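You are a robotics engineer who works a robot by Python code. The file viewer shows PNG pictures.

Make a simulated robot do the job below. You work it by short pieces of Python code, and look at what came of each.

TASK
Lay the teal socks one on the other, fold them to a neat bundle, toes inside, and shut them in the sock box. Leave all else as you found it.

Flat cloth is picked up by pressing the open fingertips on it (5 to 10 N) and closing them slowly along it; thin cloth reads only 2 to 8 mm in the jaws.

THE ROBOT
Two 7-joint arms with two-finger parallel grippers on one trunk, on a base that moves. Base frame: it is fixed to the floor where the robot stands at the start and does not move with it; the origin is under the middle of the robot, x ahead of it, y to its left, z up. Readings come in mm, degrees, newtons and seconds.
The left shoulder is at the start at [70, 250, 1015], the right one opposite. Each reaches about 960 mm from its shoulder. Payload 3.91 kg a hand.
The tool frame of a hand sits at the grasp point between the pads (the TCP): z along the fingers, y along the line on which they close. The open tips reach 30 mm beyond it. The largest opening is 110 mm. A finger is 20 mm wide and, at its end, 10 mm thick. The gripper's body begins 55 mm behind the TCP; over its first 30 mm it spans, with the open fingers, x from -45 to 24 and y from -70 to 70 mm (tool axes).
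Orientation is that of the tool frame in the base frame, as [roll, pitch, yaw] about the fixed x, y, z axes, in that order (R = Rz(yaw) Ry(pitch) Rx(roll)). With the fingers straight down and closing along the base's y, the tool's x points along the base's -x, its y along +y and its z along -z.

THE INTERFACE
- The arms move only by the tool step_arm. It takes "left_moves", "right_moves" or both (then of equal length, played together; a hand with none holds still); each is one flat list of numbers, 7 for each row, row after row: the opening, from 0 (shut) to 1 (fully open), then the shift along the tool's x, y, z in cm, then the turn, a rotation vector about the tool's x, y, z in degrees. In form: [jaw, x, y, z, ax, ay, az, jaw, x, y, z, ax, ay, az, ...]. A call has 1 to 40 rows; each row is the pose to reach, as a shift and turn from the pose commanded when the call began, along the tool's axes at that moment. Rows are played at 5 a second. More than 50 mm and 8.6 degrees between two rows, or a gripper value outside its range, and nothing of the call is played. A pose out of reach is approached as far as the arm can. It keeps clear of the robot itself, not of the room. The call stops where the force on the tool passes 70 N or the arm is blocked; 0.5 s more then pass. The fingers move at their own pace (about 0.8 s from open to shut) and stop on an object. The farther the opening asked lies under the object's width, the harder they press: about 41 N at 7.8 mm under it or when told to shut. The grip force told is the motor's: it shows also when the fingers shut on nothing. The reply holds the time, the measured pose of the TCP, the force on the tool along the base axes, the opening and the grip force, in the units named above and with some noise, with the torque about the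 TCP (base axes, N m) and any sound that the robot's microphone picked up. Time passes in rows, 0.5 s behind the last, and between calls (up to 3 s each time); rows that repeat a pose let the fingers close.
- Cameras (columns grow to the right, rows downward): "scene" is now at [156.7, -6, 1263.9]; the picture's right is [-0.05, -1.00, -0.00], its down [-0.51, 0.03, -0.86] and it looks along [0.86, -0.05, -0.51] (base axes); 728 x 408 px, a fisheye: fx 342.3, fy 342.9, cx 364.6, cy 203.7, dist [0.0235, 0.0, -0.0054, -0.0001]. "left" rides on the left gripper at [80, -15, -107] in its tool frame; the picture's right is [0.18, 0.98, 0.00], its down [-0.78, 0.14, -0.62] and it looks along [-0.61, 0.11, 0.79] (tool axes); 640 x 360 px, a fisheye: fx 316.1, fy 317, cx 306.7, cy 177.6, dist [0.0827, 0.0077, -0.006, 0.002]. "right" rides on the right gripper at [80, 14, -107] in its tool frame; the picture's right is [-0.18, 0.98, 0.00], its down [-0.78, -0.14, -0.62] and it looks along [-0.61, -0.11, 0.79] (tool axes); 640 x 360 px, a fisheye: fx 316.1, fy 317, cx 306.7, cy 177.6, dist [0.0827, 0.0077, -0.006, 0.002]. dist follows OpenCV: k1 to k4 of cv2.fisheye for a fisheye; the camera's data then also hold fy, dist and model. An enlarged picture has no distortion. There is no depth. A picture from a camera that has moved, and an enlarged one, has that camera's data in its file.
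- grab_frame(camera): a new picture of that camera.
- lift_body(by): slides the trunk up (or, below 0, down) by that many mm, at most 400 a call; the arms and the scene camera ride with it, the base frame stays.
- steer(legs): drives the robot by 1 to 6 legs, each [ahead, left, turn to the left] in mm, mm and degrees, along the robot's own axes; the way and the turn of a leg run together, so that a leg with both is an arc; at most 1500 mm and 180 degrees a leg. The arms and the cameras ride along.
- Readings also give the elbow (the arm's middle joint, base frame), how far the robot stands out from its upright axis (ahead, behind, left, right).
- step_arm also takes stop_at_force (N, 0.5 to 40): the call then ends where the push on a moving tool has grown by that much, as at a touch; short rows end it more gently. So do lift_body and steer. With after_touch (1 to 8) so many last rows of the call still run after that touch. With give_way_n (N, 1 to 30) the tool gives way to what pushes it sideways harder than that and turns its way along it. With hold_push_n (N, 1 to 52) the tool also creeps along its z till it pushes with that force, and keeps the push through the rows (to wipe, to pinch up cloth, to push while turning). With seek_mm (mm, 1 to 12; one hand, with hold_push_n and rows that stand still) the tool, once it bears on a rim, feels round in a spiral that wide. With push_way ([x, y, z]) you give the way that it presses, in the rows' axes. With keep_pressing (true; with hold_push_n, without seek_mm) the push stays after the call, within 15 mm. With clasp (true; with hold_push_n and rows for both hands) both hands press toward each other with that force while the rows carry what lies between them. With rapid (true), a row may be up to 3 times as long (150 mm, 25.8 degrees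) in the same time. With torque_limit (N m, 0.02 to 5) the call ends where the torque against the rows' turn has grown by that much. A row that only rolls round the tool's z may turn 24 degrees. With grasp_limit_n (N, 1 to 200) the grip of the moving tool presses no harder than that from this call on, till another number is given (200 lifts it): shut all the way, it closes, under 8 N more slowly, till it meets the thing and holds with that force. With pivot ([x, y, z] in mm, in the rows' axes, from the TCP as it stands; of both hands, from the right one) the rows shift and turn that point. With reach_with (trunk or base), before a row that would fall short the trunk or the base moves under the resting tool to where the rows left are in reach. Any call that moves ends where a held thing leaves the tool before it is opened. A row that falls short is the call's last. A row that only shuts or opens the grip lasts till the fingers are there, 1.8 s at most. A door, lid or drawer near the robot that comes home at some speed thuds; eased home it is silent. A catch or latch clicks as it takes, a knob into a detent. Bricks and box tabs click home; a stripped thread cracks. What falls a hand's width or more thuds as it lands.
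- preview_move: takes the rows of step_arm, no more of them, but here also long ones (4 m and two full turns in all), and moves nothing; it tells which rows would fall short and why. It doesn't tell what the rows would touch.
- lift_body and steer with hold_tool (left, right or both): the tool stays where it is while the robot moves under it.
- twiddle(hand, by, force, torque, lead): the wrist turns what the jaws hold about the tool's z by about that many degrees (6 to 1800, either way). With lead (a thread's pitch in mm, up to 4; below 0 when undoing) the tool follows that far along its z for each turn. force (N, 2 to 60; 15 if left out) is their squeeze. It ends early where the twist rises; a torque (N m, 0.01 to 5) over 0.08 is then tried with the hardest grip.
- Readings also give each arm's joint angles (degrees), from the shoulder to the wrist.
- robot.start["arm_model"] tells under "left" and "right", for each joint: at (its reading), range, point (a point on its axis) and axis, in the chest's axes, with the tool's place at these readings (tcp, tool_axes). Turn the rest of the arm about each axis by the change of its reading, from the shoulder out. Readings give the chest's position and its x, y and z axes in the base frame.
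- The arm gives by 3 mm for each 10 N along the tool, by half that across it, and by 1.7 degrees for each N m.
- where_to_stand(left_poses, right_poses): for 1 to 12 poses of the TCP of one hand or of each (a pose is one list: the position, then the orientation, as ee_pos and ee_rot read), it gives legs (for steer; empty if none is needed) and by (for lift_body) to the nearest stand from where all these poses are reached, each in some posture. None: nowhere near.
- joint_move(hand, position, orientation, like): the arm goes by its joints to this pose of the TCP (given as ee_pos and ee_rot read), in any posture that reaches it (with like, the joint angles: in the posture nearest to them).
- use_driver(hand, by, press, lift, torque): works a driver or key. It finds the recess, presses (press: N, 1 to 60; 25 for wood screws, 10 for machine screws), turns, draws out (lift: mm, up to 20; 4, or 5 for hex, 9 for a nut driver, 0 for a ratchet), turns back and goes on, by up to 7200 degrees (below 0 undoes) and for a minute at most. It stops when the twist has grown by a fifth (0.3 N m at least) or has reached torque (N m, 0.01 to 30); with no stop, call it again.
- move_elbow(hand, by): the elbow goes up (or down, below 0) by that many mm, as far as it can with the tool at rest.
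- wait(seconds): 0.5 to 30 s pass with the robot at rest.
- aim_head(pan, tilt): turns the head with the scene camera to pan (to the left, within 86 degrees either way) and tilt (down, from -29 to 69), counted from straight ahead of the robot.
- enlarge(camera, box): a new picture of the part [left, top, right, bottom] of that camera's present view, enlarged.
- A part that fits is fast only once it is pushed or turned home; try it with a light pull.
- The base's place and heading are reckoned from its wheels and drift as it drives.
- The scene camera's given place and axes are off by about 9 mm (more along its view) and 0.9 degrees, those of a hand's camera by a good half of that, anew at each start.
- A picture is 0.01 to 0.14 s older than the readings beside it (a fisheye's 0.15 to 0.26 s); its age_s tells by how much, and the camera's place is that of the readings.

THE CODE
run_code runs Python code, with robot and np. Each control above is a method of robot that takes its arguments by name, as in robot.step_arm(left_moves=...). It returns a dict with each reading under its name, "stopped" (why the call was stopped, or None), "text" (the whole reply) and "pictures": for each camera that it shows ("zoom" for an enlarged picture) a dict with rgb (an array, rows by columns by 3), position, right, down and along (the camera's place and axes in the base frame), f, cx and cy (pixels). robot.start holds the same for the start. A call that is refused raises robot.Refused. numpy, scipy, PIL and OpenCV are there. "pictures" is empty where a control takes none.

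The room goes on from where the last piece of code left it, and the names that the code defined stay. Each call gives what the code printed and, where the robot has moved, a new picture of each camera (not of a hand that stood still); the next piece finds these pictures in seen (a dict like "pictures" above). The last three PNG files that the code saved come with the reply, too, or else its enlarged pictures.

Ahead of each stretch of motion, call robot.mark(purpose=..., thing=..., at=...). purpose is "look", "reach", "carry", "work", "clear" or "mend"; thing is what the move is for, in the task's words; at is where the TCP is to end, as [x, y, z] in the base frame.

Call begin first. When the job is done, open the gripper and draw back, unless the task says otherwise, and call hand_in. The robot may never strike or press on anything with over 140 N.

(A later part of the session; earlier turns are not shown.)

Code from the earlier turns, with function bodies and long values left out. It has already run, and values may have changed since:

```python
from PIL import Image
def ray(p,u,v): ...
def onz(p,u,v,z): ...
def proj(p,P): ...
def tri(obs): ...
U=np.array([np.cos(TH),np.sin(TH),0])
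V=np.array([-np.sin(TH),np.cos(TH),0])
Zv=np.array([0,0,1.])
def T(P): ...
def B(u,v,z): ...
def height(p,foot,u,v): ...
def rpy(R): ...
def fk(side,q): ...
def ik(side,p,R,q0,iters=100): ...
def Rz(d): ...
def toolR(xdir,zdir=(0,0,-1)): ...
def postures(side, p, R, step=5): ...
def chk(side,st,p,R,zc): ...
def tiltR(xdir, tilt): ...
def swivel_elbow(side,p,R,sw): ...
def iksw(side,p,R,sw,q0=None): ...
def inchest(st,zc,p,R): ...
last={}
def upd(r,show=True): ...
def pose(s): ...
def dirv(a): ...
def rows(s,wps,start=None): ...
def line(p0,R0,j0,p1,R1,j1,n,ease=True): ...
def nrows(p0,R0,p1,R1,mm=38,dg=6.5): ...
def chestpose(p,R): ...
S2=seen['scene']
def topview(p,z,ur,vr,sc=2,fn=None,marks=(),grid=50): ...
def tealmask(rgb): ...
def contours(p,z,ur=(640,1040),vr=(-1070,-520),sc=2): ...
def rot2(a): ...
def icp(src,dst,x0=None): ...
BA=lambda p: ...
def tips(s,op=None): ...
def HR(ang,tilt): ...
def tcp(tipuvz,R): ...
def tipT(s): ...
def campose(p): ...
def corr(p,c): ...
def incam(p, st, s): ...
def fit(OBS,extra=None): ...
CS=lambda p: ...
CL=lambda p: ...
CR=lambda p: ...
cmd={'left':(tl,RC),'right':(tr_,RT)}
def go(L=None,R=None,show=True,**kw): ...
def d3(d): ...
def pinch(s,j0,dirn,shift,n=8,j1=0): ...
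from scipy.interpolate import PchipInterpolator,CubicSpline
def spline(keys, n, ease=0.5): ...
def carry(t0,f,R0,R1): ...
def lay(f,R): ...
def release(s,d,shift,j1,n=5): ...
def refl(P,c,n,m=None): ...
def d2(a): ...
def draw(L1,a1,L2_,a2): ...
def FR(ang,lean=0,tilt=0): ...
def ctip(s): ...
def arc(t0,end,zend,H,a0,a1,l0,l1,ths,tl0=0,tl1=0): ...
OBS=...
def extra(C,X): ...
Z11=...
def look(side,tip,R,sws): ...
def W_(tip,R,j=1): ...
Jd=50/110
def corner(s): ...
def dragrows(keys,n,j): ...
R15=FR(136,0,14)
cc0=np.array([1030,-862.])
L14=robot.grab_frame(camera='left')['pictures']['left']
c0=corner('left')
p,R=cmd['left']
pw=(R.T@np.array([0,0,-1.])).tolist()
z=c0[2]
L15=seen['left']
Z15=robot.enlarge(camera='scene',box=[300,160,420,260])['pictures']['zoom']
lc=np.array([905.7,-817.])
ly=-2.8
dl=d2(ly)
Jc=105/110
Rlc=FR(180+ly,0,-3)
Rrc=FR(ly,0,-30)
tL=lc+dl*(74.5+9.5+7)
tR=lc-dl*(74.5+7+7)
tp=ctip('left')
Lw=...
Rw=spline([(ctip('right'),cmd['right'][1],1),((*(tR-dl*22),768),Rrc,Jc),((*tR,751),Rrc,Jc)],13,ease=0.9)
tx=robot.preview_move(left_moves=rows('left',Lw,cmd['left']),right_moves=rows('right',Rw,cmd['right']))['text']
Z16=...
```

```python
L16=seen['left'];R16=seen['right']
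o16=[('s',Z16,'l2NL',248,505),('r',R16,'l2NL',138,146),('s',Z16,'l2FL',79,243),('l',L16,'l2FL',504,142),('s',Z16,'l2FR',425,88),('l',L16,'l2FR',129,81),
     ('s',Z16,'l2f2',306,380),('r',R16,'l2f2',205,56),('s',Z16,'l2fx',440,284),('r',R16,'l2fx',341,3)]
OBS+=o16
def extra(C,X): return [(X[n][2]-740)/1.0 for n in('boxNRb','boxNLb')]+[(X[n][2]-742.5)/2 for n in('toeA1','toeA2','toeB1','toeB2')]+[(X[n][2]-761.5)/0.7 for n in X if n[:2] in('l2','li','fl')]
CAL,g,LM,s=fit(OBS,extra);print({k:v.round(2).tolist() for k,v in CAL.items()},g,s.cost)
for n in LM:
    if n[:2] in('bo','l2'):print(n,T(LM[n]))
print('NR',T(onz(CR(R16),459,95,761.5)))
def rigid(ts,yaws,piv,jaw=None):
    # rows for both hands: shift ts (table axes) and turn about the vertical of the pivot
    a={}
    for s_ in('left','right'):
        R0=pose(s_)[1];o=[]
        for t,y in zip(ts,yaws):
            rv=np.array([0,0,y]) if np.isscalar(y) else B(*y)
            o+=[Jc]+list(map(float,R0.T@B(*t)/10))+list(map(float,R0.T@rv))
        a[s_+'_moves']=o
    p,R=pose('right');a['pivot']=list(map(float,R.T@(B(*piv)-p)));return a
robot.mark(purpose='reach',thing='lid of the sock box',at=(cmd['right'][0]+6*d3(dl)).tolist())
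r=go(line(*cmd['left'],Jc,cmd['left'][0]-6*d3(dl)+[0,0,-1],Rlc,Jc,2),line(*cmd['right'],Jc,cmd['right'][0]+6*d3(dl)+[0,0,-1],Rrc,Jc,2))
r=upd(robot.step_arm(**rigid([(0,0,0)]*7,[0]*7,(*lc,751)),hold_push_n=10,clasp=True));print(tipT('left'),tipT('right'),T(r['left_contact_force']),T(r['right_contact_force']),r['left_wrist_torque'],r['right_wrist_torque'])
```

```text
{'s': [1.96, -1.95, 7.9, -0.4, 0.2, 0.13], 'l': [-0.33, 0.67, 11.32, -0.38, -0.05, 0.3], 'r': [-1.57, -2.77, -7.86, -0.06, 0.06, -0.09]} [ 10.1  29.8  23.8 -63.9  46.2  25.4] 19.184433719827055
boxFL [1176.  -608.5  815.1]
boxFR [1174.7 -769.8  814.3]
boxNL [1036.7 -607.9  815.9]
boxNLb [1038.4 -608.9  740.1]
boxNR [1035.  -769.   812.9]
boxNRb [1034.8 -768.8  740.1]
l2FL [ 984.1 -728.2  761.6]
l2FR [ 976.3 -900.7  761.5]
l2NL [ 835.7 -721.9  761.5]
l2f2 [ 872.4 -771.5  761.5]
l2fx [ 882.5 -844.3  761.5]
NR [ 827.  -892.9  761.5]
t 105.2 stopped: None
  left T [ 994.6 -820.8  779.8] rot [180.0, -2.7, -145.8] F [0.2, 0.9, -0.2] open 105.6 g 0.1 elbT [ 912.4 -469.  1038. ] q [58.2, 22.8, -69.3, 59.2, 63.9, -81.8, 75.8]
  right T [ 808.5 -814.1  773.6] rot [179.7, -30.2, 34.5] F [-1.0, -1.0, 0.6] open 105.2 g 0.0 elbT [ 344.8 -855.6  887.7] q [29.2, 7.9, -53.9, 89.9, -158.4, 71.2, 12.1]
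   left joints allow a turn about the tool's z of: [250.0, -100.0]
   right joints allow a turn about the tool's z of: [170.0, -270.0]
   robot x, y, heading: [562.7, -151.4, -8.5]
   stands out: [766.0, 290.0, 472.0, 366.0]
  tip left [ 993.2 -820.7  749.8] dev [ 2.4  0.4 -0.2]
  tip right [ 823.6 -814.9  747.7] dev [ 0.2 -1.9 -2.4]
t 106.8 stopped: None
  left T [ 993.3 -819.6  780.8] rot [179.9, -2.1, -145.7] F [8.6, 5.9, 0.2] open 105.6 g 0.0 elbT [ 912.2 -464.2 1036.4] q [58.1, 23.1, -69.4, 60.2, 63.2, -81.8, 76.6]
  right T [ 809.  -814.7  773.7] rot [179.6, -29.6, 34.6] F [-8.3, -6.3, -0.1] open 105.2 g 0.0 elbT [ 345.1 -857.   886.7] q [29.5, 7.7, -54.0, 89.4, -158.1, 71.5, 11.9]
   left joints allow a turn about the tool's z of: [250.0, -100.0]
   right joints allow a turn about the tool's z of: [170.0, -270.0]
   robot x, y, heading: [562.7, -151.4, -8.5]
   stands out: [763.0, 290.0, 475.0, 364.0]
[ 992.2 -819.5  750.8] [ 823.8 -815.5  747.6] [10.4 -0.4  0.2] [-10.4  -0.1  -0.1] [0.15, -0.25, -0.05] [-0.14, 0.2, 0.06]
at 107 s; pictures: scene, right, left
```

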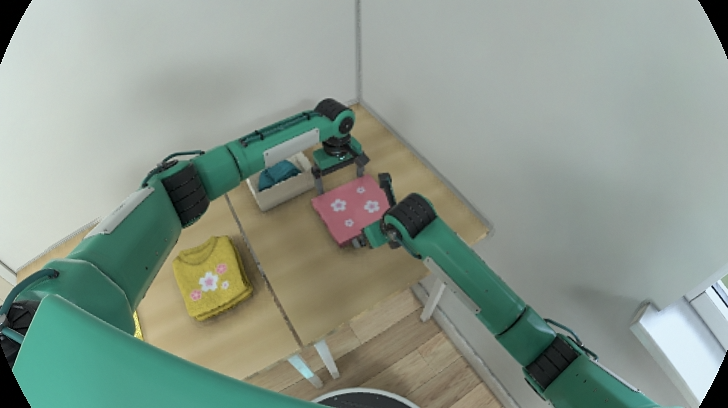

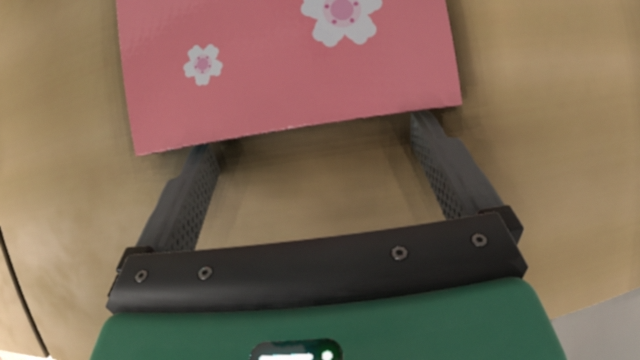

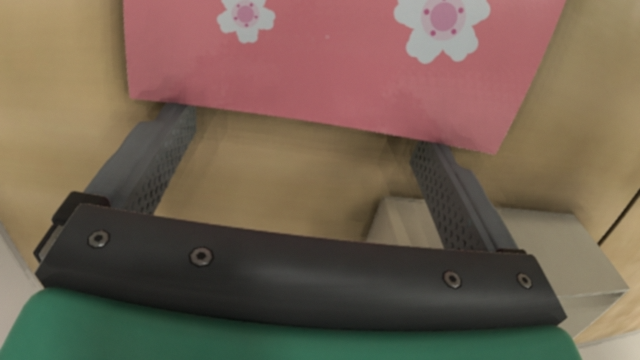

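```python
lc=np.array([907.5,-811.])
robot.mark(purpose='carry',thing='lid onto the sock box',at=(pose('right')[0]+[0,0,30]).tolist())
r=upd(robot.step_arm(**rigid([(0,0,z) for z in(3,9,17,25,30)],[0]*5,(*lc,751)),hold_push_n=10,clasp=True));print(tipT('left'),tipT('right'),T(r['left_contact_force']),T(r['right_contact_force']))
```

```text
t 108.3 stopped: None
  left T [ 993.7 -820.2  809.8] rot [179.8, -2.3, -145.6] F [7.6, 5.0, 0.0] open 105.2 g 0.0 elbT [ 920.6 -459.4 1048.4] q [59.4, 24.4, -68.3, 63.4, 63.8, -84.8, 78.0]
  right T [ 809.5 -814.2  801.8] rot [179.7, -29.7, 34.6] F [-7.6, -5.8, -0.8] open 105.2 g 0.0 elbT [ 354.7 -863.   898.2] q [30.9, 7.9, -53.5, 92.6, -157.1, 75.4, 12.8]
   left joints allow a turn about the tool's z of: [250.0, -100.0]
   right joints allow a turn about the tool's z of: [170.0, -270.0]
   robot x, y, heading: [562.7, -151.4, -8.5]
   stands out: [764.0, 290.0, 484.0, 364.0]
[ 992.5 -820.1  779.8] [ 824.3 -815.   775.7] [ 9.1 -0.6  0. ] [-9.6 -0.1 -0.8]
at 108 s; pictures: scene, right, left
```

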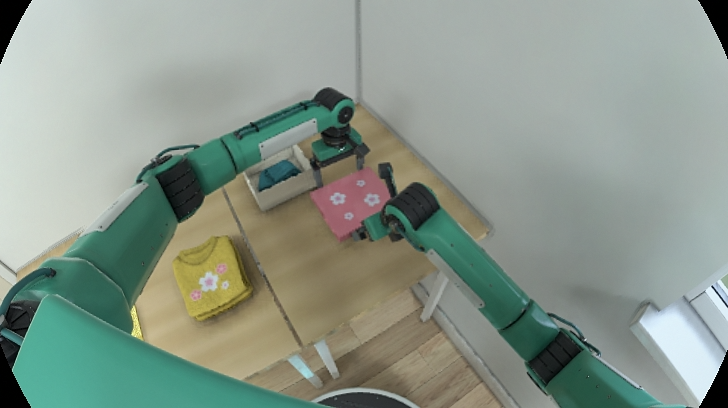

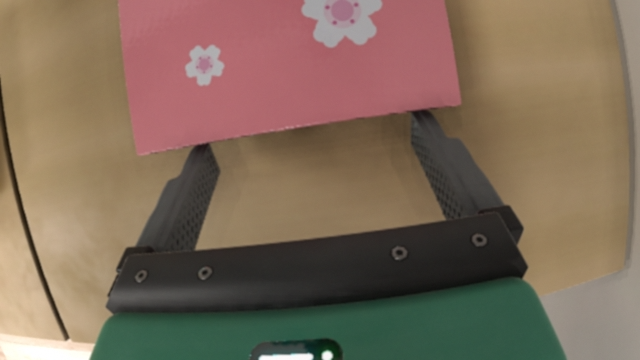

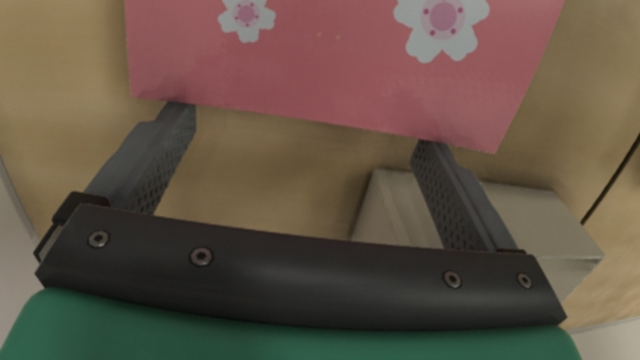

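```python
def smooth(P,n,ease=0.6):
    P=np.array(P,float);d=np.r_[0,np.cumsum(np.linalg.norm(np.diff(P,axis=0),axis=1))];d/=d[-1];f=PchipInterpolator(d,P)
    t=np.arange(1,n+1)/n;t=(1-ease)*t+ease*(3*t*t-2*t**3);return f(np.minimum(t,1)),t
def absrows(ts,yaws,piv):
    a={}
    for s_ in('left','right'):
        p,R=pose(s_);P=B(*piv);a[s_+'_moves']=rows(s_,[(P+B(*t)+Rz(y)@(p-P),Rz(y)@R,Jc) for t,y in zip(ts,yaws)])
    return a
ts,tt=smooth([(0,0,0),(4,8,42),(28,35,69),(150,103,70),(197,122,58)],20);yw=2.1*tt;piv=(*lc,780)
tx=robot.preview_move(**absrows(ts,yw,piv))['text'];print(tx)
if tx.startswith('every'):
    robot.mark(purpose='carry',thing='lid onto the sock box',at=(pose('right')[0]+B(*ts[-1])).tolist())
    r=upd(robot.step_arm(**rigid(ts,yw,piv),hold_push_n=10,clasp=True));print(tipT('left'),tipT('right'),T(r['left_contact_force']),T(r['right_contact_force']))
    Z17=robot.enlarge(camera='scene',box=[225,115,335,225])['pictures']['zoom']
```

```text
every row is in reach
t 112.5 stopped: stopped in row 19 (right hand): the arm was blocked (upper arm on the robot's body); the commanded pose is now the measured one
  left T [1149.3 -706.6  872.9] rot [179.8, -3.3, -144.2] F [0.4, -0.6, -1.3] open 105.2 g 0.1 elbT [ 955.5 -394.9 1090.8] q [63.5, 35.7, -61.1, 55.3, 68.0, -89.5, 59.0]
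  right T [ 994.8 -707.1  869.4] rot [179.0, -29.9, 36.4] F [-0.4, 0.4, 0.3] open 105.2 g 0.0 elbT [ 537.5 -778.7  992.1] q [48.5, -19.5, -57.3, 57.8, -157.5, 70.7, 15.5]
   left joints allow a turn about the tool's z of: [230.0, -120.0]
   right joints allow a turn about the tool's z of: [0.0, -210.0]
   the right upper arm leant on something, up to 33 N
   robot x, y, heading: [562.7, -151.4, -8.5]
   stands out: [794.0, 290.0, 553.0, 323.0]
   hardest press of base, trunk or arm so far: 32 N
   stops so far: 1
   stopped in row 19 (right hand): the arm was blocked (upper arm on the robot's body); the commanded pose is now the measured one
[1147.6 -706.5  842.9] [1009.8 -707.7  843.4] [-0.  -0.7 -1.3] [-0.1  0.6  0.3]
at 112 s; hardest press of base, trunk or arm so far: 32 N; pictures: scene, right, left, 154_zoom.png
```

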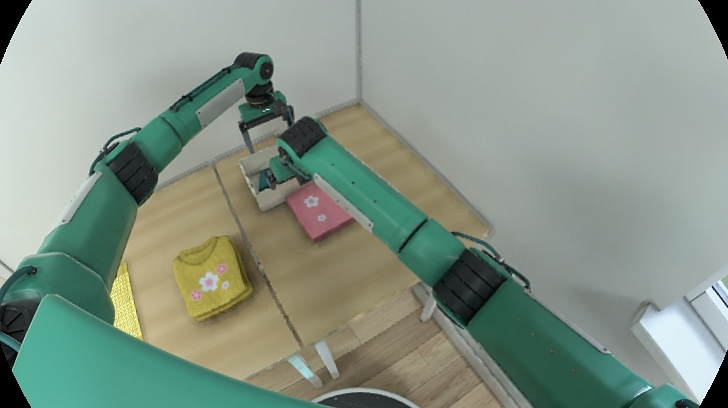

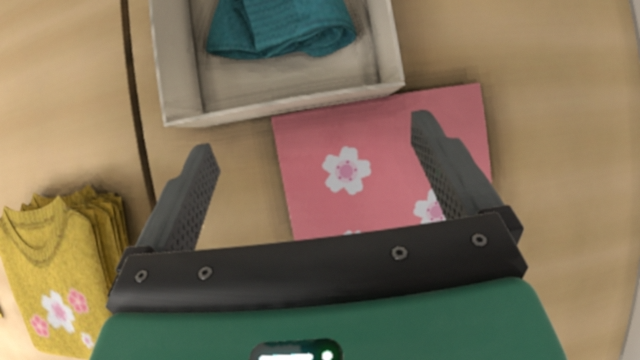

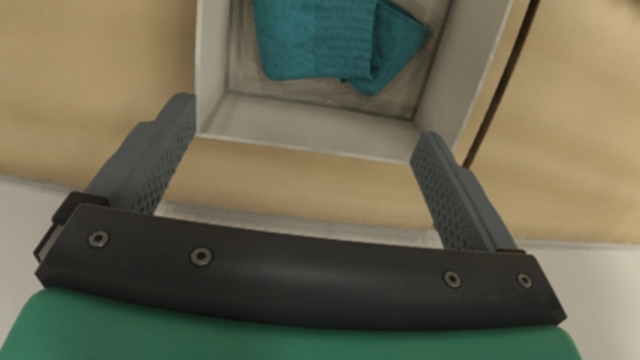

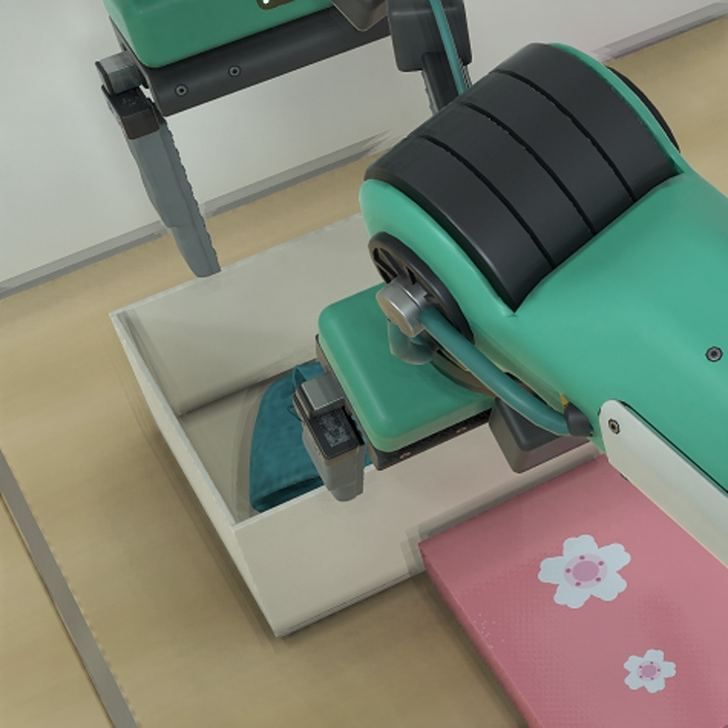

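```python
L17=seen['left'];R17=seen['right'];S17=seen['scene']
for s_ in('left','right'):cmd[s_]=pose(s_)
print('lid FL,FR (right cam)',[T(onz(CR(R17),*uv,761.5)) for uv in[(272,117),(480,83)]],'FL,NL (scene)',T(onz(CS(Z17),419,542,761.5)),T(onz(CS(S17),313,239,761.5)))
print('box',[T(onz(CS(Z17),*uv,815)) for uv in[(233,527),(109,315)]],[T(onz(CS(Z11),*uv,815)) for uv in[(233,527),(109,315)]],[T(onz(CR(R17),*uv,815)) for uv in[(164,126),(405,83)]],[T(onz(CL(L17),*uv,815)) for uv in[(195,137)]])
print('legs',[T(onz(CS(S2),*uv,0)) for uv in[(319,387),(337,378)]])
zz=robot.enlarge(camera='scene',box=[265,165,385,255]);Z18=zz['pictures']['zoom']
zz=robot.enlarge(camera='right',box=[140,0,520,250]);Z18r=zz['pictures']['zoom']
```

```text
lid FL,FR (right cam) [array([1033.8, -676.5,  761.5]), array([1035.2, -847.1,  761.5])] FL,NL (scene) [1032.9 -674.7  761.5] [ 882.4 -675.7  761.5]
box [array([1035.4, -607.6,  815. ]), array([1172.1, -608.7,  815. ])] [array([1035.5, -608.4,  815. ]), array([1172.7, -609.5,  815. ])] [array([1038.7, -611.9,  815. ]), array([1036.9, -770.4,  815. ])] [array([1175.7, -771. ,  815. ])]
legs [array([ 713.2, -489.2,    0. ]), array([ 707. , -571.4,    0. ])]
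at 112 s; hardest press of base, trunk or arm so far: 32 N; pictures: 156_zoom.png, 157_zoom.png
```

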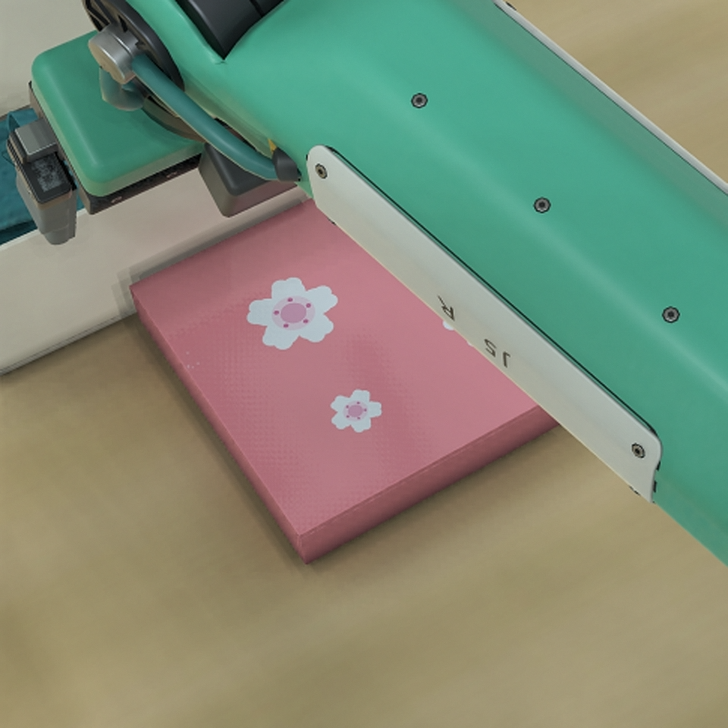

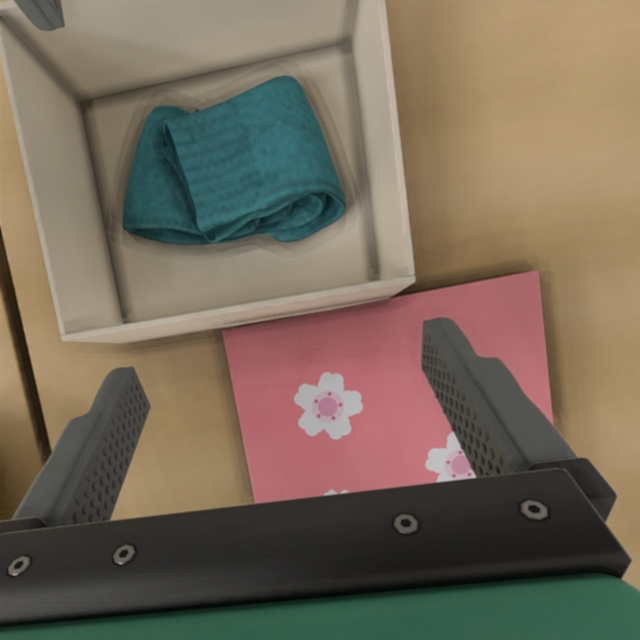

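```python
J8=84/110
Rl2=FR(90.3,0,3);Rr2=FR(-89.7,0,3);Rr2i=FR(-80,16,3)
Rw=spline([(ctip('right'),cmd['right'][1],Jc),((975,-775,840),FR(-18,4,-24),.9),((950,-872,797),Rr2i,J8)],18,ease=0.3)
Lw=spline([(ctip('left'),cmd['left'][1],Jc),((1125,-685,855),FR(155,0,-2),.9),((985,-656,848),FR(102,0,2),J8),((958,-655,802),Rl2,J8)],18,ease=0.6)
tx=robot.preview_move(left_moves=rows('left',Lw,cmd['left']),right_moves=rows('right',Rw,cmd['right']))['text'];print(tx)
st=(390,-450,-12)
for side,tip,R_ in[('right',(950,-872,797),Rr2i),('right',(958,-857,748),Rr2),('right',(958,-857,845),Rr2),('right',(1106,-784,845),Rr2),('right',(1106,-784,800),Rr2),('left',(958,-666,748),Rl2),('left',(1106,-594,845),Rl2),('left',(1106,-594,800),Rl2)]:
  for sw in((35,55) if side=='right' else (65,)):
    Rt=np.array([U,V,Zv])@R_;pc,Rc=inchest(st,1230,np.array(tip)-30*Rt[:,2],Rt);q0=list(last[side+'_joint angles']);q0[6]=120 if side=='right' else -40
    q,e=iksw(side,pc,Rc,sw,q0);print(side,tip,sw,q,round(e,1),Rz(st[2])@fk(side,q)[2][3]+[st[0],st[1],1230])
```

```text
every row is in reach
right (950, -872, 797) 35 [  25.5   27.2  -18.4   90.8 -142.2   91.3   85.8] 0.0 [ 534.3 -917.3  915.9]
right (950, -872, 797) 55 [  33.1   39.3  -37.3   90.8 -129.4   81.    96.3] 0.0 [ 535.  -985.7  974.6]
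right (958, -857, 748) 35 [  33.4   22.   -25.9   75.  -145.1   98.3   95.5] 0.0 [ 590.3 -892.5  929.2]
right (958, -857, 748) 55 [  41.    31.4  -45.7   75.  -128.9   89.7  104.7] 0.0 [ 596.8 -950.1  977.9]
right (958, -857, 845) 35 [  38.1   24.1  -24.8   83.4 -140.9  109.6   99.5] 0.0 [ 607.3 -910.9  953. ]
right (958, -857, 845) 55 [  46.4   34.7  -44.3   83.4 -123.9   99.4  109.1] 0.0 [ 606.6 -972.2 1009.8]
right (1106, -784, 845) 35 [  59.4    7.8  -35.7   44.3 -142.8   95.6   95.9] 0.0 [ 737.1 -822.6 1043.4]
right (1106, -784, 845) 55 [  64.6   12.8  -55.3   44.3 -124.1   89.9  101.3] 0.0 [ 740.3 -854.2 1073.6]
right (1106, -784, 800) 35 [  58.2    6.3  -36.2   38.6 -143.6   89.9   94. ] 0.0 [ 736.3 -812.1 1035.8]
right (1106, -784, 800) 55 [  62.8   10.7  -55.8   38.6 -125.    85.    98.7] 0.0 [ 740.5 -839.4 1061.3]
left (958, -666, 748) 65 [ 57.8   0.  -80.   62.1  58.2 -80.4 -16.6] 0.0 [ 836.  -308.9 1021.9]
left (1106, -594, 845) 65 [ 67.9   2.8 -70.7  47.6  63.7 -85.5 -36.2] 0.0 [ 872.4 -295.9 1087.6]
left (1106, -594, 800) 65 [ 65.5   0.9 -71.8  42.4  62.8 -81.1 -38.7] 0.0 [ 863.1 -307.6 1071.8]
at 112 s; hardest press of base, trunk or arm so far: 32 N; pictures: scene
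```

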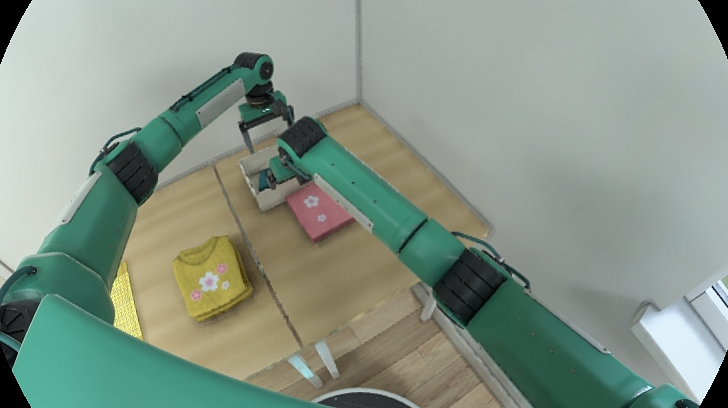

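```python
robot.mark(purpose='mend',thing='hands to the left and right sides of the fallen lid',at=Rw[-1][0].tolist())
r=go(Lw,Rw)
```

```text
t 117.4 stopped: None
  left T [ 956.6 -654.7  833.4] rot [179.9, 3.2, 127.2] F [0.1, 0.2, 0.7] open 84.1 g 0.1 elbT [ 950.8 -274.3 1071.6] q [52.4, 51.2, -70.3, 101.0, 65.2, -80.9, 2.8]
  right T [ 943.2 -875.1  827.2] rot [-164.0, 3.0, -42.3] F [0.1, 1.0, -0.4] open 83.8 g 0.0 elbT [ 522.9 -860.6 1020.2] q [55.8, -9.3, -52.7, 46.0, -136.3, 76.4, 76.1]
   left joints allow a turn about the tool's z of: [180.0, -200.0]
   right joints allow a turn about the tool's z of: [100.0, -250.0]
   the right upper arm leant on something, up to 29 N
   robot x, y, heading: [562.7, -151.4, -8.5]
   stands out: [777.0, 290.0, 634.0, 316.0]
   hardest press of base, trunk or arm so far: 32 N
   stops so far: 1
  tip left [ 956.7 -656.4  803.4] dev [-1.4 -1.3  1.4]
  tip right [ 951.  -872.1  798.4] dev [ 1.1 -0.1  1.4]
at 117 s; hardest press of base, trunk or arm so far: 32 N; pictures: scene, right, left
```

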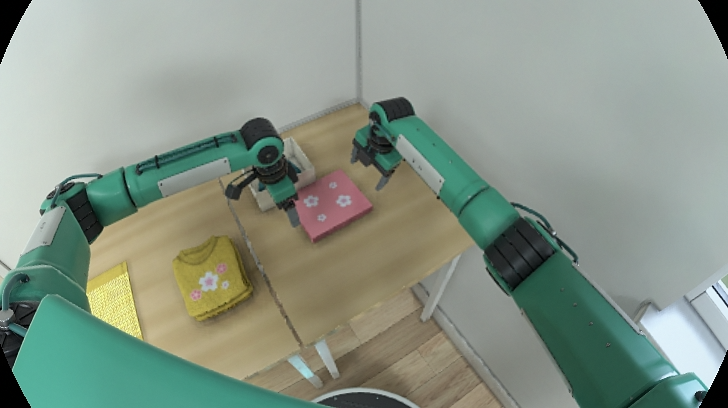

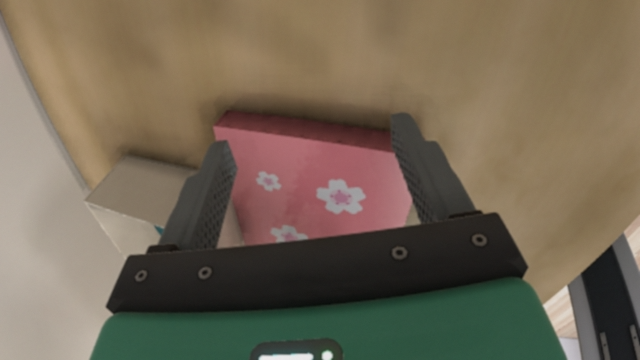

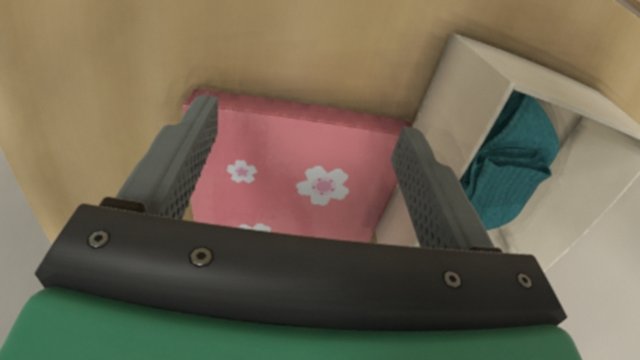

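```python
robot.mark(purpose='mend',thing='turn the base square to the table for the lid',at=last['right_ee_pos'])
r=upd(robot.move_elbow(hand='right',by=-25))
if 'leant' not in r['text']:
    r=upd(robot.steer(legs=[[22,24,33]],hold_tool='both'));print(T(np.array(r['robot x, y, heading'][:2]+[0])),tipT('left'),tipT('right'))
```

```text
t 118.5 stopped: None
  left T [ 956.5 -654.7  833.1] rot [179.9, 3.2, 127.2] F [-1.4, -0.1, 0.3] open 84.1 g 0.0 elbT [ 948.1 -274.  1071.5] q [52.3, 51.2, -70.3, 100.9, 65.1, -80.8, 2.8]
  right T [ 943.4 -874.2  827.3] rot [-163.8, 3.2, -42.2] F [0.4, 0.9, -0.7] open 83.8 g 0.0 elbT [ 531.1 -811.4  996.8] q [49.5, -16.1, -31.3, 45.8, -157.0, 81.7, 67.6]
   robot x, y, heading: [562.7, -151.4, -8.5]
   stands out: [777.0, 290.0, 634.0, 321.0]
   hardest press of base, trunk or arm so far: 32 N
   stops so far: 1
t 124.3 stopped: None
  left T [ 956.9 -653.5  833.4] rot [-179.7, 2.9, 127.4] F [-0.2, -0.4, -0.4] open 84.1 g 0.0 elbT [ 860.7 -284.6 1045.3] q [61.8, 4.3, -79.5, 72.2, 61.5, -85.6, -11.4]
  right T [ 940.4 -875.2  827.6] rot [-163.8, 3.1, -42.3] F [0.2, 0.3, 0.6] open 83.8 g 0.1 elbT [ 537.8 -862.7  889.2] q [23.0, 18.9, -8.2, 92.3, -150.9, 97.0, 78.2]
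   robot x, y, heading: [577.7, -121.8, 24.4]
   stands out: [689.0, 290.0, 335.0, 447.0]
   hardest press of base, trunk or arm so far: 32 N
   stops so far: 1
[ 388.8 -444.3    0. ] [ 956.7 -655.1  803.4] [ 948.3 -872.1  798.8]
at 124 s; hardest press of base, trunk or arm so far: 32 N; pictures: scene
```

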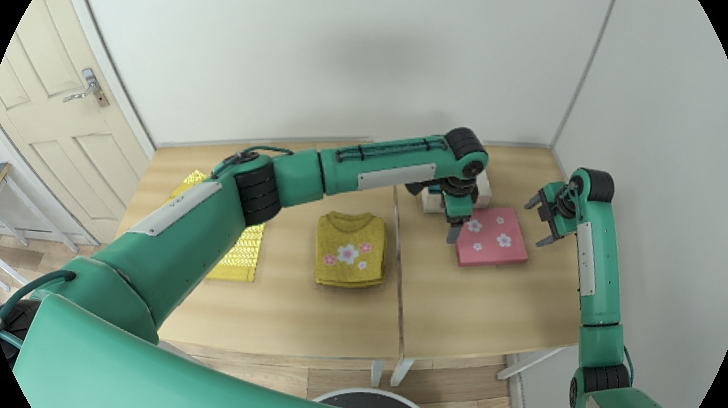

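```python
for s_ in('left','right'):cmd[s_]=pose(s_)
Z19=robot.enlarge(camera='scene',box=[410,160,540,280])['pictures']['zoom']
Z19l=robot.enlarge(camera='left',box=[170,10,640,280])['pictures']['zoom']
Z19r=robot.enlarge(camera='right',box=[70,70,450,260])['pictures']['zoom']
L19=robot.grab_frame(camera='left')['pictures']['left'];R19=robot.grab_frame(camera='right')['pictures']['right']
Image.fromarray(Z19['rgb']).save('a.png');Image.fromarray(Z19l['rgb']).save('b.png');Image.fromarray(Z19r['rgb']).save('c.png')
```

```text
at 124 s; hardest press of base, trunk or arm so far: 32 N; pictures: a.png, b.png, c.png
```

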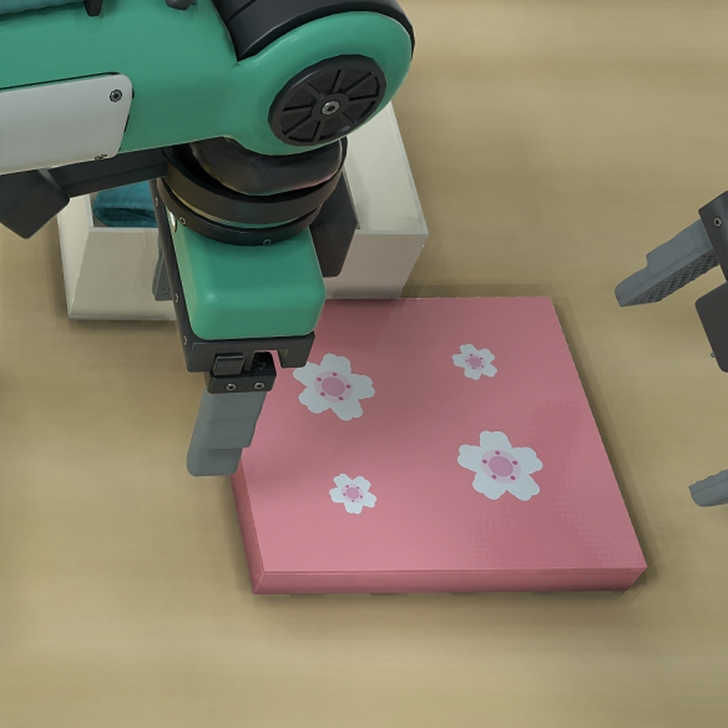

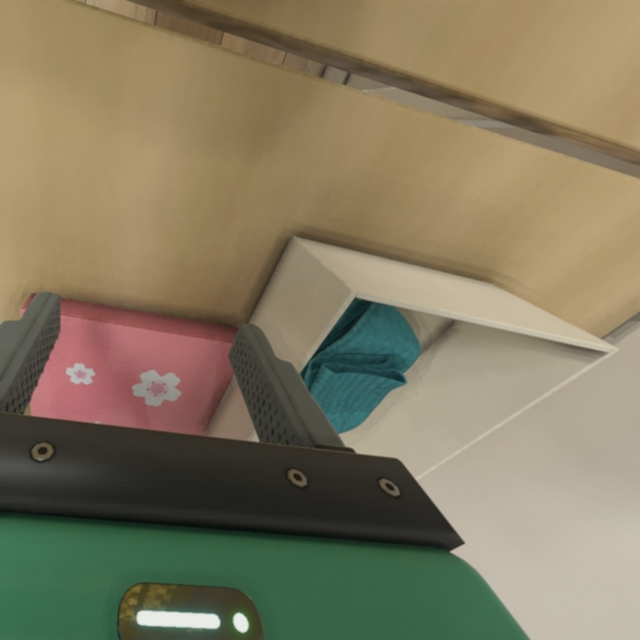

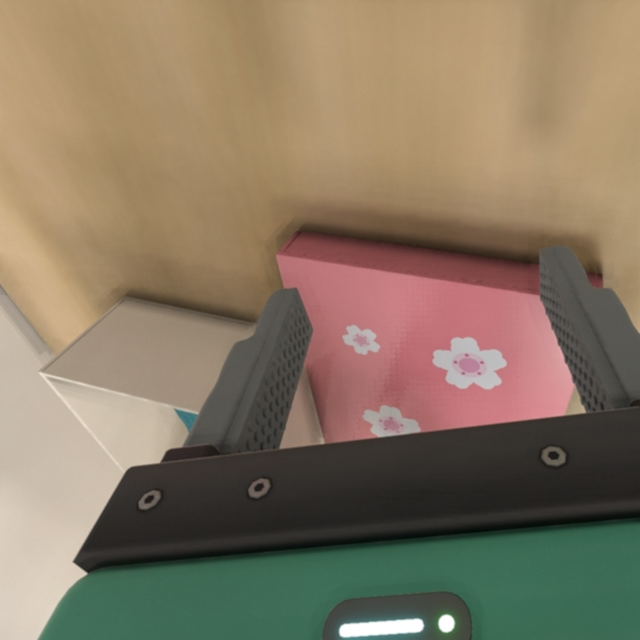

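```python
lidp=np.array([T(onz(CS(Z19),*uv,761.5)) for uv in[(263,572),(647,568),(552,297)]]);print('lid NL NR FR scene',lidp)
print('lid FR right',T(onz(CR(Z19r),277,254,761.5)),T(onz(CR(Z19r),301,230,740)))
print('flowers scene',[T(onz(CS(Z19),*uv,761.5)) for uv in[(352,493),(333,386),(474,361),(501,466)]])
print('flowers left',[T(onz(CL(Z19l),*uv,761.5)) for uv in[(81,374),(157,388)]],'right',[T(onz(CR(Z19r),*uv,761.5)) for uv in[(361,340),(470,365)]])
print('box scene NL,NR top',[T(onz(CS(Z19),*uv,814)) for uv in[(90,229),(427,233)]],'NLb',T(onz(CS(Z19),70,319,740)))
print('box left NL,FL top',[T(onz(CL(Z19l),*uv,814)) for uv in[(353,293),(619,349)]],'NLb',T(onz(CL(Z19l),292,237,740)))
print('box right FR top, bottom',T(onz(CR(Z19r),39,373,814)),T(onz(CR(Z19r),127,297,740)))
```

```text
lid NL NR FR scene [[ 878.2 -684.1  761.5]
 [ 877.8 -856.6  761.5]
 [1029.  -858.5  761.5]]
lid FR right [1027.6 -851.5  761.5] [1024.8 -852.8  740. ]
flowers scene [array([ 918. , -732.9,  761.5]), array([ 977.1, -736.8,  761.5]), array([ 990.7, -808.9,  761.5]), array([ 931.4, -805.7,  761.5])]
flowers left [array([ 919. , -733.2,  761.5]), array([ 978. , -736.5,  761.5])] right [array([ 989.2, -803. ,  761.5]), array([ 929.2, -799.2,  761.5])]
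box scene NL,NR top [array([1033.9, -618.5,  814. ]), array([1029.3, -779.2,  814. ])] NLb [1034.1 -619.2  740. ]
box left NL,FL top [array([1035.1, -617.8,  814. ]), array([1174.3, -620.1,  814. ])] NLb [1036.2 -618.   740. ]
box right FR top, bottom [1166.8 -783.4  814. ] [1169.7 -781.1  740. ]
at 124 s; hardest press of base, trunk or arm so far: 32 N; pictures: none, as the robot has not moved
```

```python
lc=np.array([953.,-769.7]);Rl2=FR(89.5,0,3);Rr2=FR(-90.5,0,3)
robot.mark(purpose='mend',thing='clasp the lid at its left and right sides',at=tcp((952,-870,749),Rr2).tolist())
r=upd(robot.move_elbow(hand='right',by=42),False);print(T(r['right_elbow']))
Lw=spline([(ctip('left'),cmd['left'][1],J8),((954,-666,772),Rl2,J8),((954,-668,749),Rl2,J8)],7)
Rw=spline([(ctip('right'),cmd['right'][1],J8),((952,-872,770),Rr2,J8),((952,-871,749),Rr2,J8)],7)
r=go(Lw,Rw)
```

```text
[ 531.5 -934.3  926.3]
t 127.7 stopped: None
  left T [ 953.4 -664.7  779.9] rot [-179.9, 3.2, 126.4] F [-1.1, -1.0, -1.8] open 84.1 g 0.0 elbT [ 845.3 -303.9 1023.9] q [58.6, 1.4, -81.4, 65.3, 59.0, -80.1, -14.7]
  right T [ 953.9 -869.7  779.2] rot [180.0, 3.0, -53.6] F [-0.3, 0.6, -0.5] open 83.8 g 0.1 elbT [ 582.7 -923.7  950.3] q [35.9, 27.9, -34.2, 76.7, -136.9, 95.0, 100.4]
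   left joints allow a turn about the tool's z of: [160.0, -210.0]
   right joints allow a turn about the tool's z of: [90.0, -280.0]
   robot x, y, heading: [577.8, -121.8, 24.4]
   stands out: [704.0, 290.0, 314.0, 513.0]
   hardest press of base, trunk or arm so far: 32 N
   stops so far: 1
  tip left [ 953.3 -666.4  749.9] dev [-0.6  1.7  0.9]
  tip right [ 953.9 -868.2  749.2] dev [1.9 2.8 0.2]
at 128 s; hardest press of base, trunk or arm so far: 32 N; pictures: scene, right, left
```

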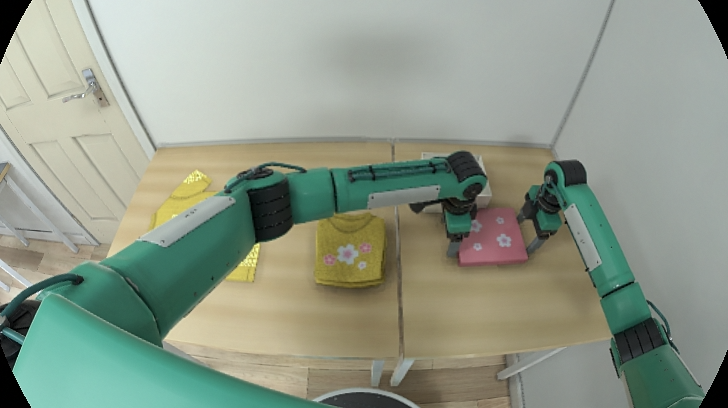

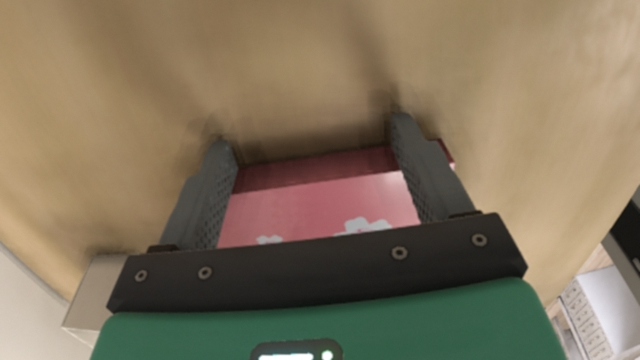

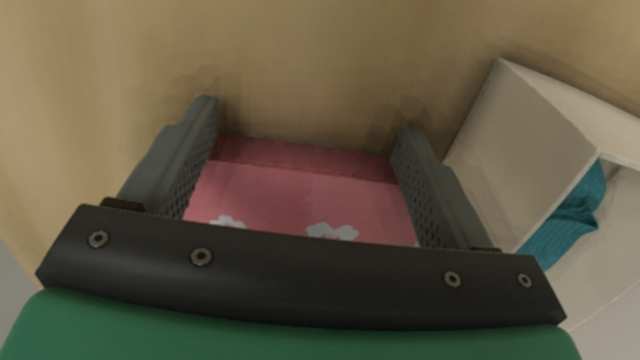

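```python
Jc=66/110
robot.mark(purpose='reach',thing='lid of the sock box',at=(cmd['right'][0]+4*V).tolist())
r=go(line(*cmd['left'],J8,cmd['left'][0]-7*V+[0,0,-1],Rl2,Jc,3),line(*cmd['right'],J8,cmd['right'][0]+3*V+[0,0,-1],Rr2,Jc,3),False)
def rep(r):print(tipT('left'),tipT('right'),T(r['left_contact_force']),T(r['right_contact_force']),r['left_wrist_torque'],r['right_wrist_torque'])
r=upd(robot.step_arm(**rigid([(0,0,0)]*7,[0]*7,(*lc,751)),hold_push_n=20,clasp=True),False);rep(r)
Z20=robot.enlarge(camera='scene',box=[430,180,550,280])['pictures']['zoom'];st20=dict(last)
if min(abs(T(r['left_contact_force'])[1]),abs(T(r['right_contact_force'])[1]))>14:
    ts,tt=smooth([(0,0,0),(-4,0,10),(-7,3,50),(-5,10,88)],16)
    robot.mark(purpose='carry',thing='lid onto the sock box',at=(pose('right')[0]+B(*ts[-1])).tolist())
    r=upd(robot.step_arm(**rigid(ts,0*tt,(*lc,751)),hold_push_n=20,clasp=True));rep(r)
```

```text
[ 956.8 -675.8  746.4] [ 951.9 -865.   746.8] [-1.3 19.7  1.5] [ -0.4 -20.1  -0.5] [0.38, 0.34, -0.14] [-0.43, -0.35, 0.15]
t 133.8 stopped: None
  left T [ 951.6 -664.6  862.7] rot [-179.9, 1.6, 126.2] F [-11.7, 17.4, -0.1] open 66.0 g 0.1 elbT [ 865.  -296.7 1052.9] q [63.4, 2.7, -77.8, 73.0, 61.7, -90.0, -11.0]
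  right T [ 946.8 -855.5  864.5] rot [179.8, 1.9, -53.9] F [11.8, -17.3, -0.9] open 65.9 g 0.3 elbT [ 592.6 -938.2  966.7] q [39.4, 29.7, -33.3, 86.7, -134.2, 105.7, 106.5]
   left joints allow a turn about the tool's z of: [160.0, -200.0]
   right joints allow a turn about the tool's z of: [80.0, -290.0]
   robot x, y, heading: [577.7, -121.8, 24.4]
   stands out: [694.0, 290.0, 323.0, 525.0]
   hardest press of base, trunk or arm so far: 32 N
   stops so far: 1
[ 951.5 -665.4  832.7] [ 946.7 -854.5  834.5] [ 1.1 20.9 -0.1] [ -1.  -20.9  -0.9] [0.42, 0.29, -0.12] [-0.48, -0.39, 0.19]
at 134 s; hardest press of base, trunk or arm so far: 32 N; pictures: scene, right, left, 175_zoom.png
```

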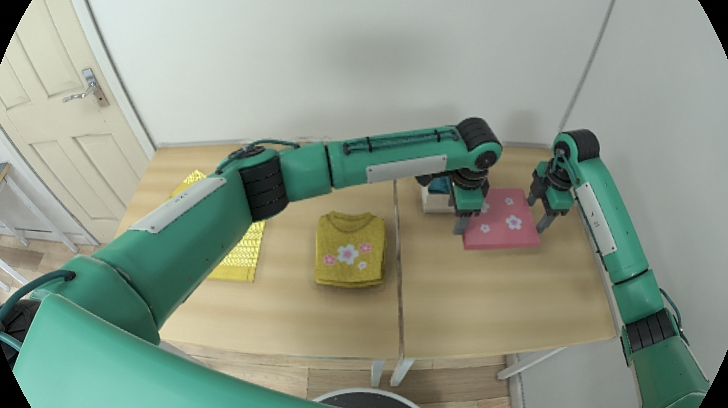

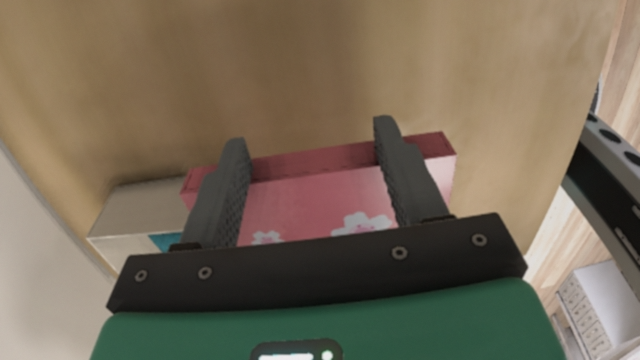

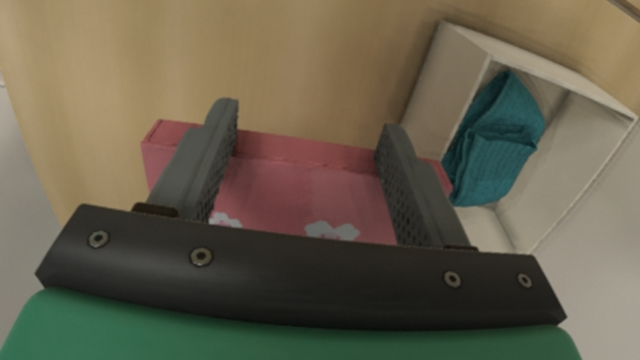

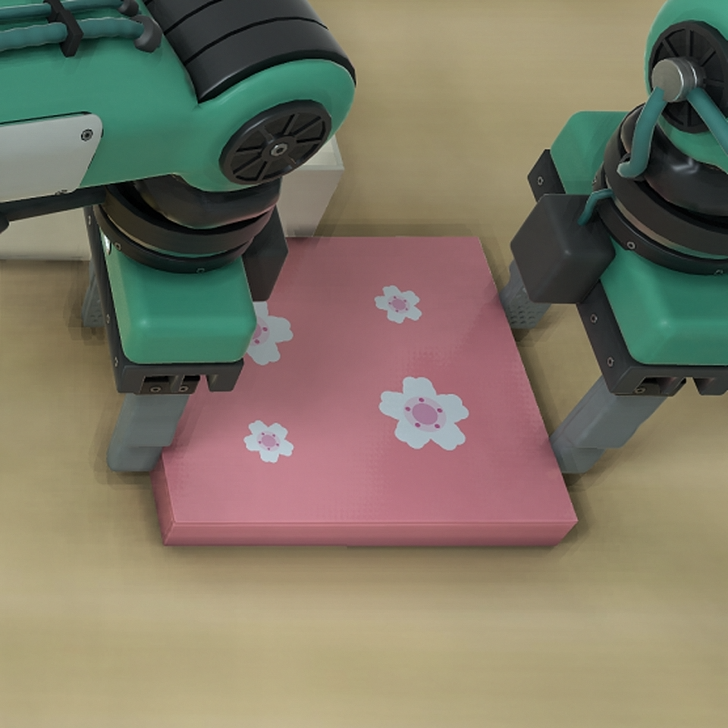

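```python
L21=seen['left'];R21=seen['right']
print('L',[T(onz(CL(L21),*uv,z)) for uv,z in[((141,143),848),((158,119),826.5)]],'R',[T(onz(CR(R21),*uv,z)) for uv,z in[((456,154),849),((441,131),827.5),((180,194),849),((190,168),827.5)]])
lc=np.array([948.5,-760.]);piv=(*lc,838)
ts,tt=smooth([(0,0,0),(25,10,5),(125,49,5),(153.5,60,0)],30,0.5);yw=-0.7*tt
tx=robot.preview_move(**absrows(ts,yw,piv))['text'];print(tx)
if tx.startswith('every'):
    robot.mark(purpose='carry',thing='lid onto the sock box',at=(pose('right')[0]+B(*ts[-1])).tolist())
    r=upd(robot.step_arm(**rigid(ts,yw,piv),hold_push_n=20,clasp=True));rep(r)
    Z22=robot.enlarge(camera='scene',box=[405,135,515,225])['pictures']['zoom']
    Z22l=robot.enlarge(camera='left',box=[125,60,475,220])['pictures']['zoom']
    Z22r=robot.enlarge(camera='right',box=[160,70,480,220])['pictures']['zoom']
```

```text
L [array([ 874.5, -673.3,  848. ]), array([ 874.6, -673. ,  826.5])] R [array([ 871.1, -843.5,  849. ]), array([ 871.8, -844.2,  827.5]), array([1021.6, -845.2,  849. ]), array([1021. , -846.7,  827.5])]
every row is in reach
t 140.3 stopped: None
  left T [1105.6 -603.8  863.5] rot [-180.0, 1.8, 125.7] F [-11.7, 15.3, -0.2] open 66.0 g 0.1 elbT [ 875.8 -300.5 1089.5] q [68.4, 2.1, -73.2, 47.3, 64.5, -84.8, -35.9]
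  right T [1099.2 -795.2  865.7] rot [179.9, 1.5, -54.5] F [11.2, -16.3, -0.2] open 65.5 g 0.1 elbT [ 725.9 -844.4 1041.9] q [58.9, 10.8, -41.0, 48.6, -139.0, 95.5, 100.1]
   left joints allow a turn about the tool's z of: [130.0, -220.0]
   right joints allow a turn about the tool's z of: [80.0, -280.0]
   robot x, y, heading: [577.7, -121.8, 24.4]
   stands out: [830.0, 290.0, 329.0, 396.0]
   hardest press of base, trunk or arm so far: 32 N
   stops so far: 1
[1105.6 -604.7  833.5] [1099.2 -794.4  835.7] [-0.2 19.3 -0.2] [ -0.8 -19.8  -0.2] [0.36, 0.28, -0.16] [-0.44, -0.31, 0.2]
at 140 s; hardest press of base, trunk or arm so far: 32 N; pictures: scene, right, left, 180_zoom.png, 181_zoom.png, 182_zoom.png
```

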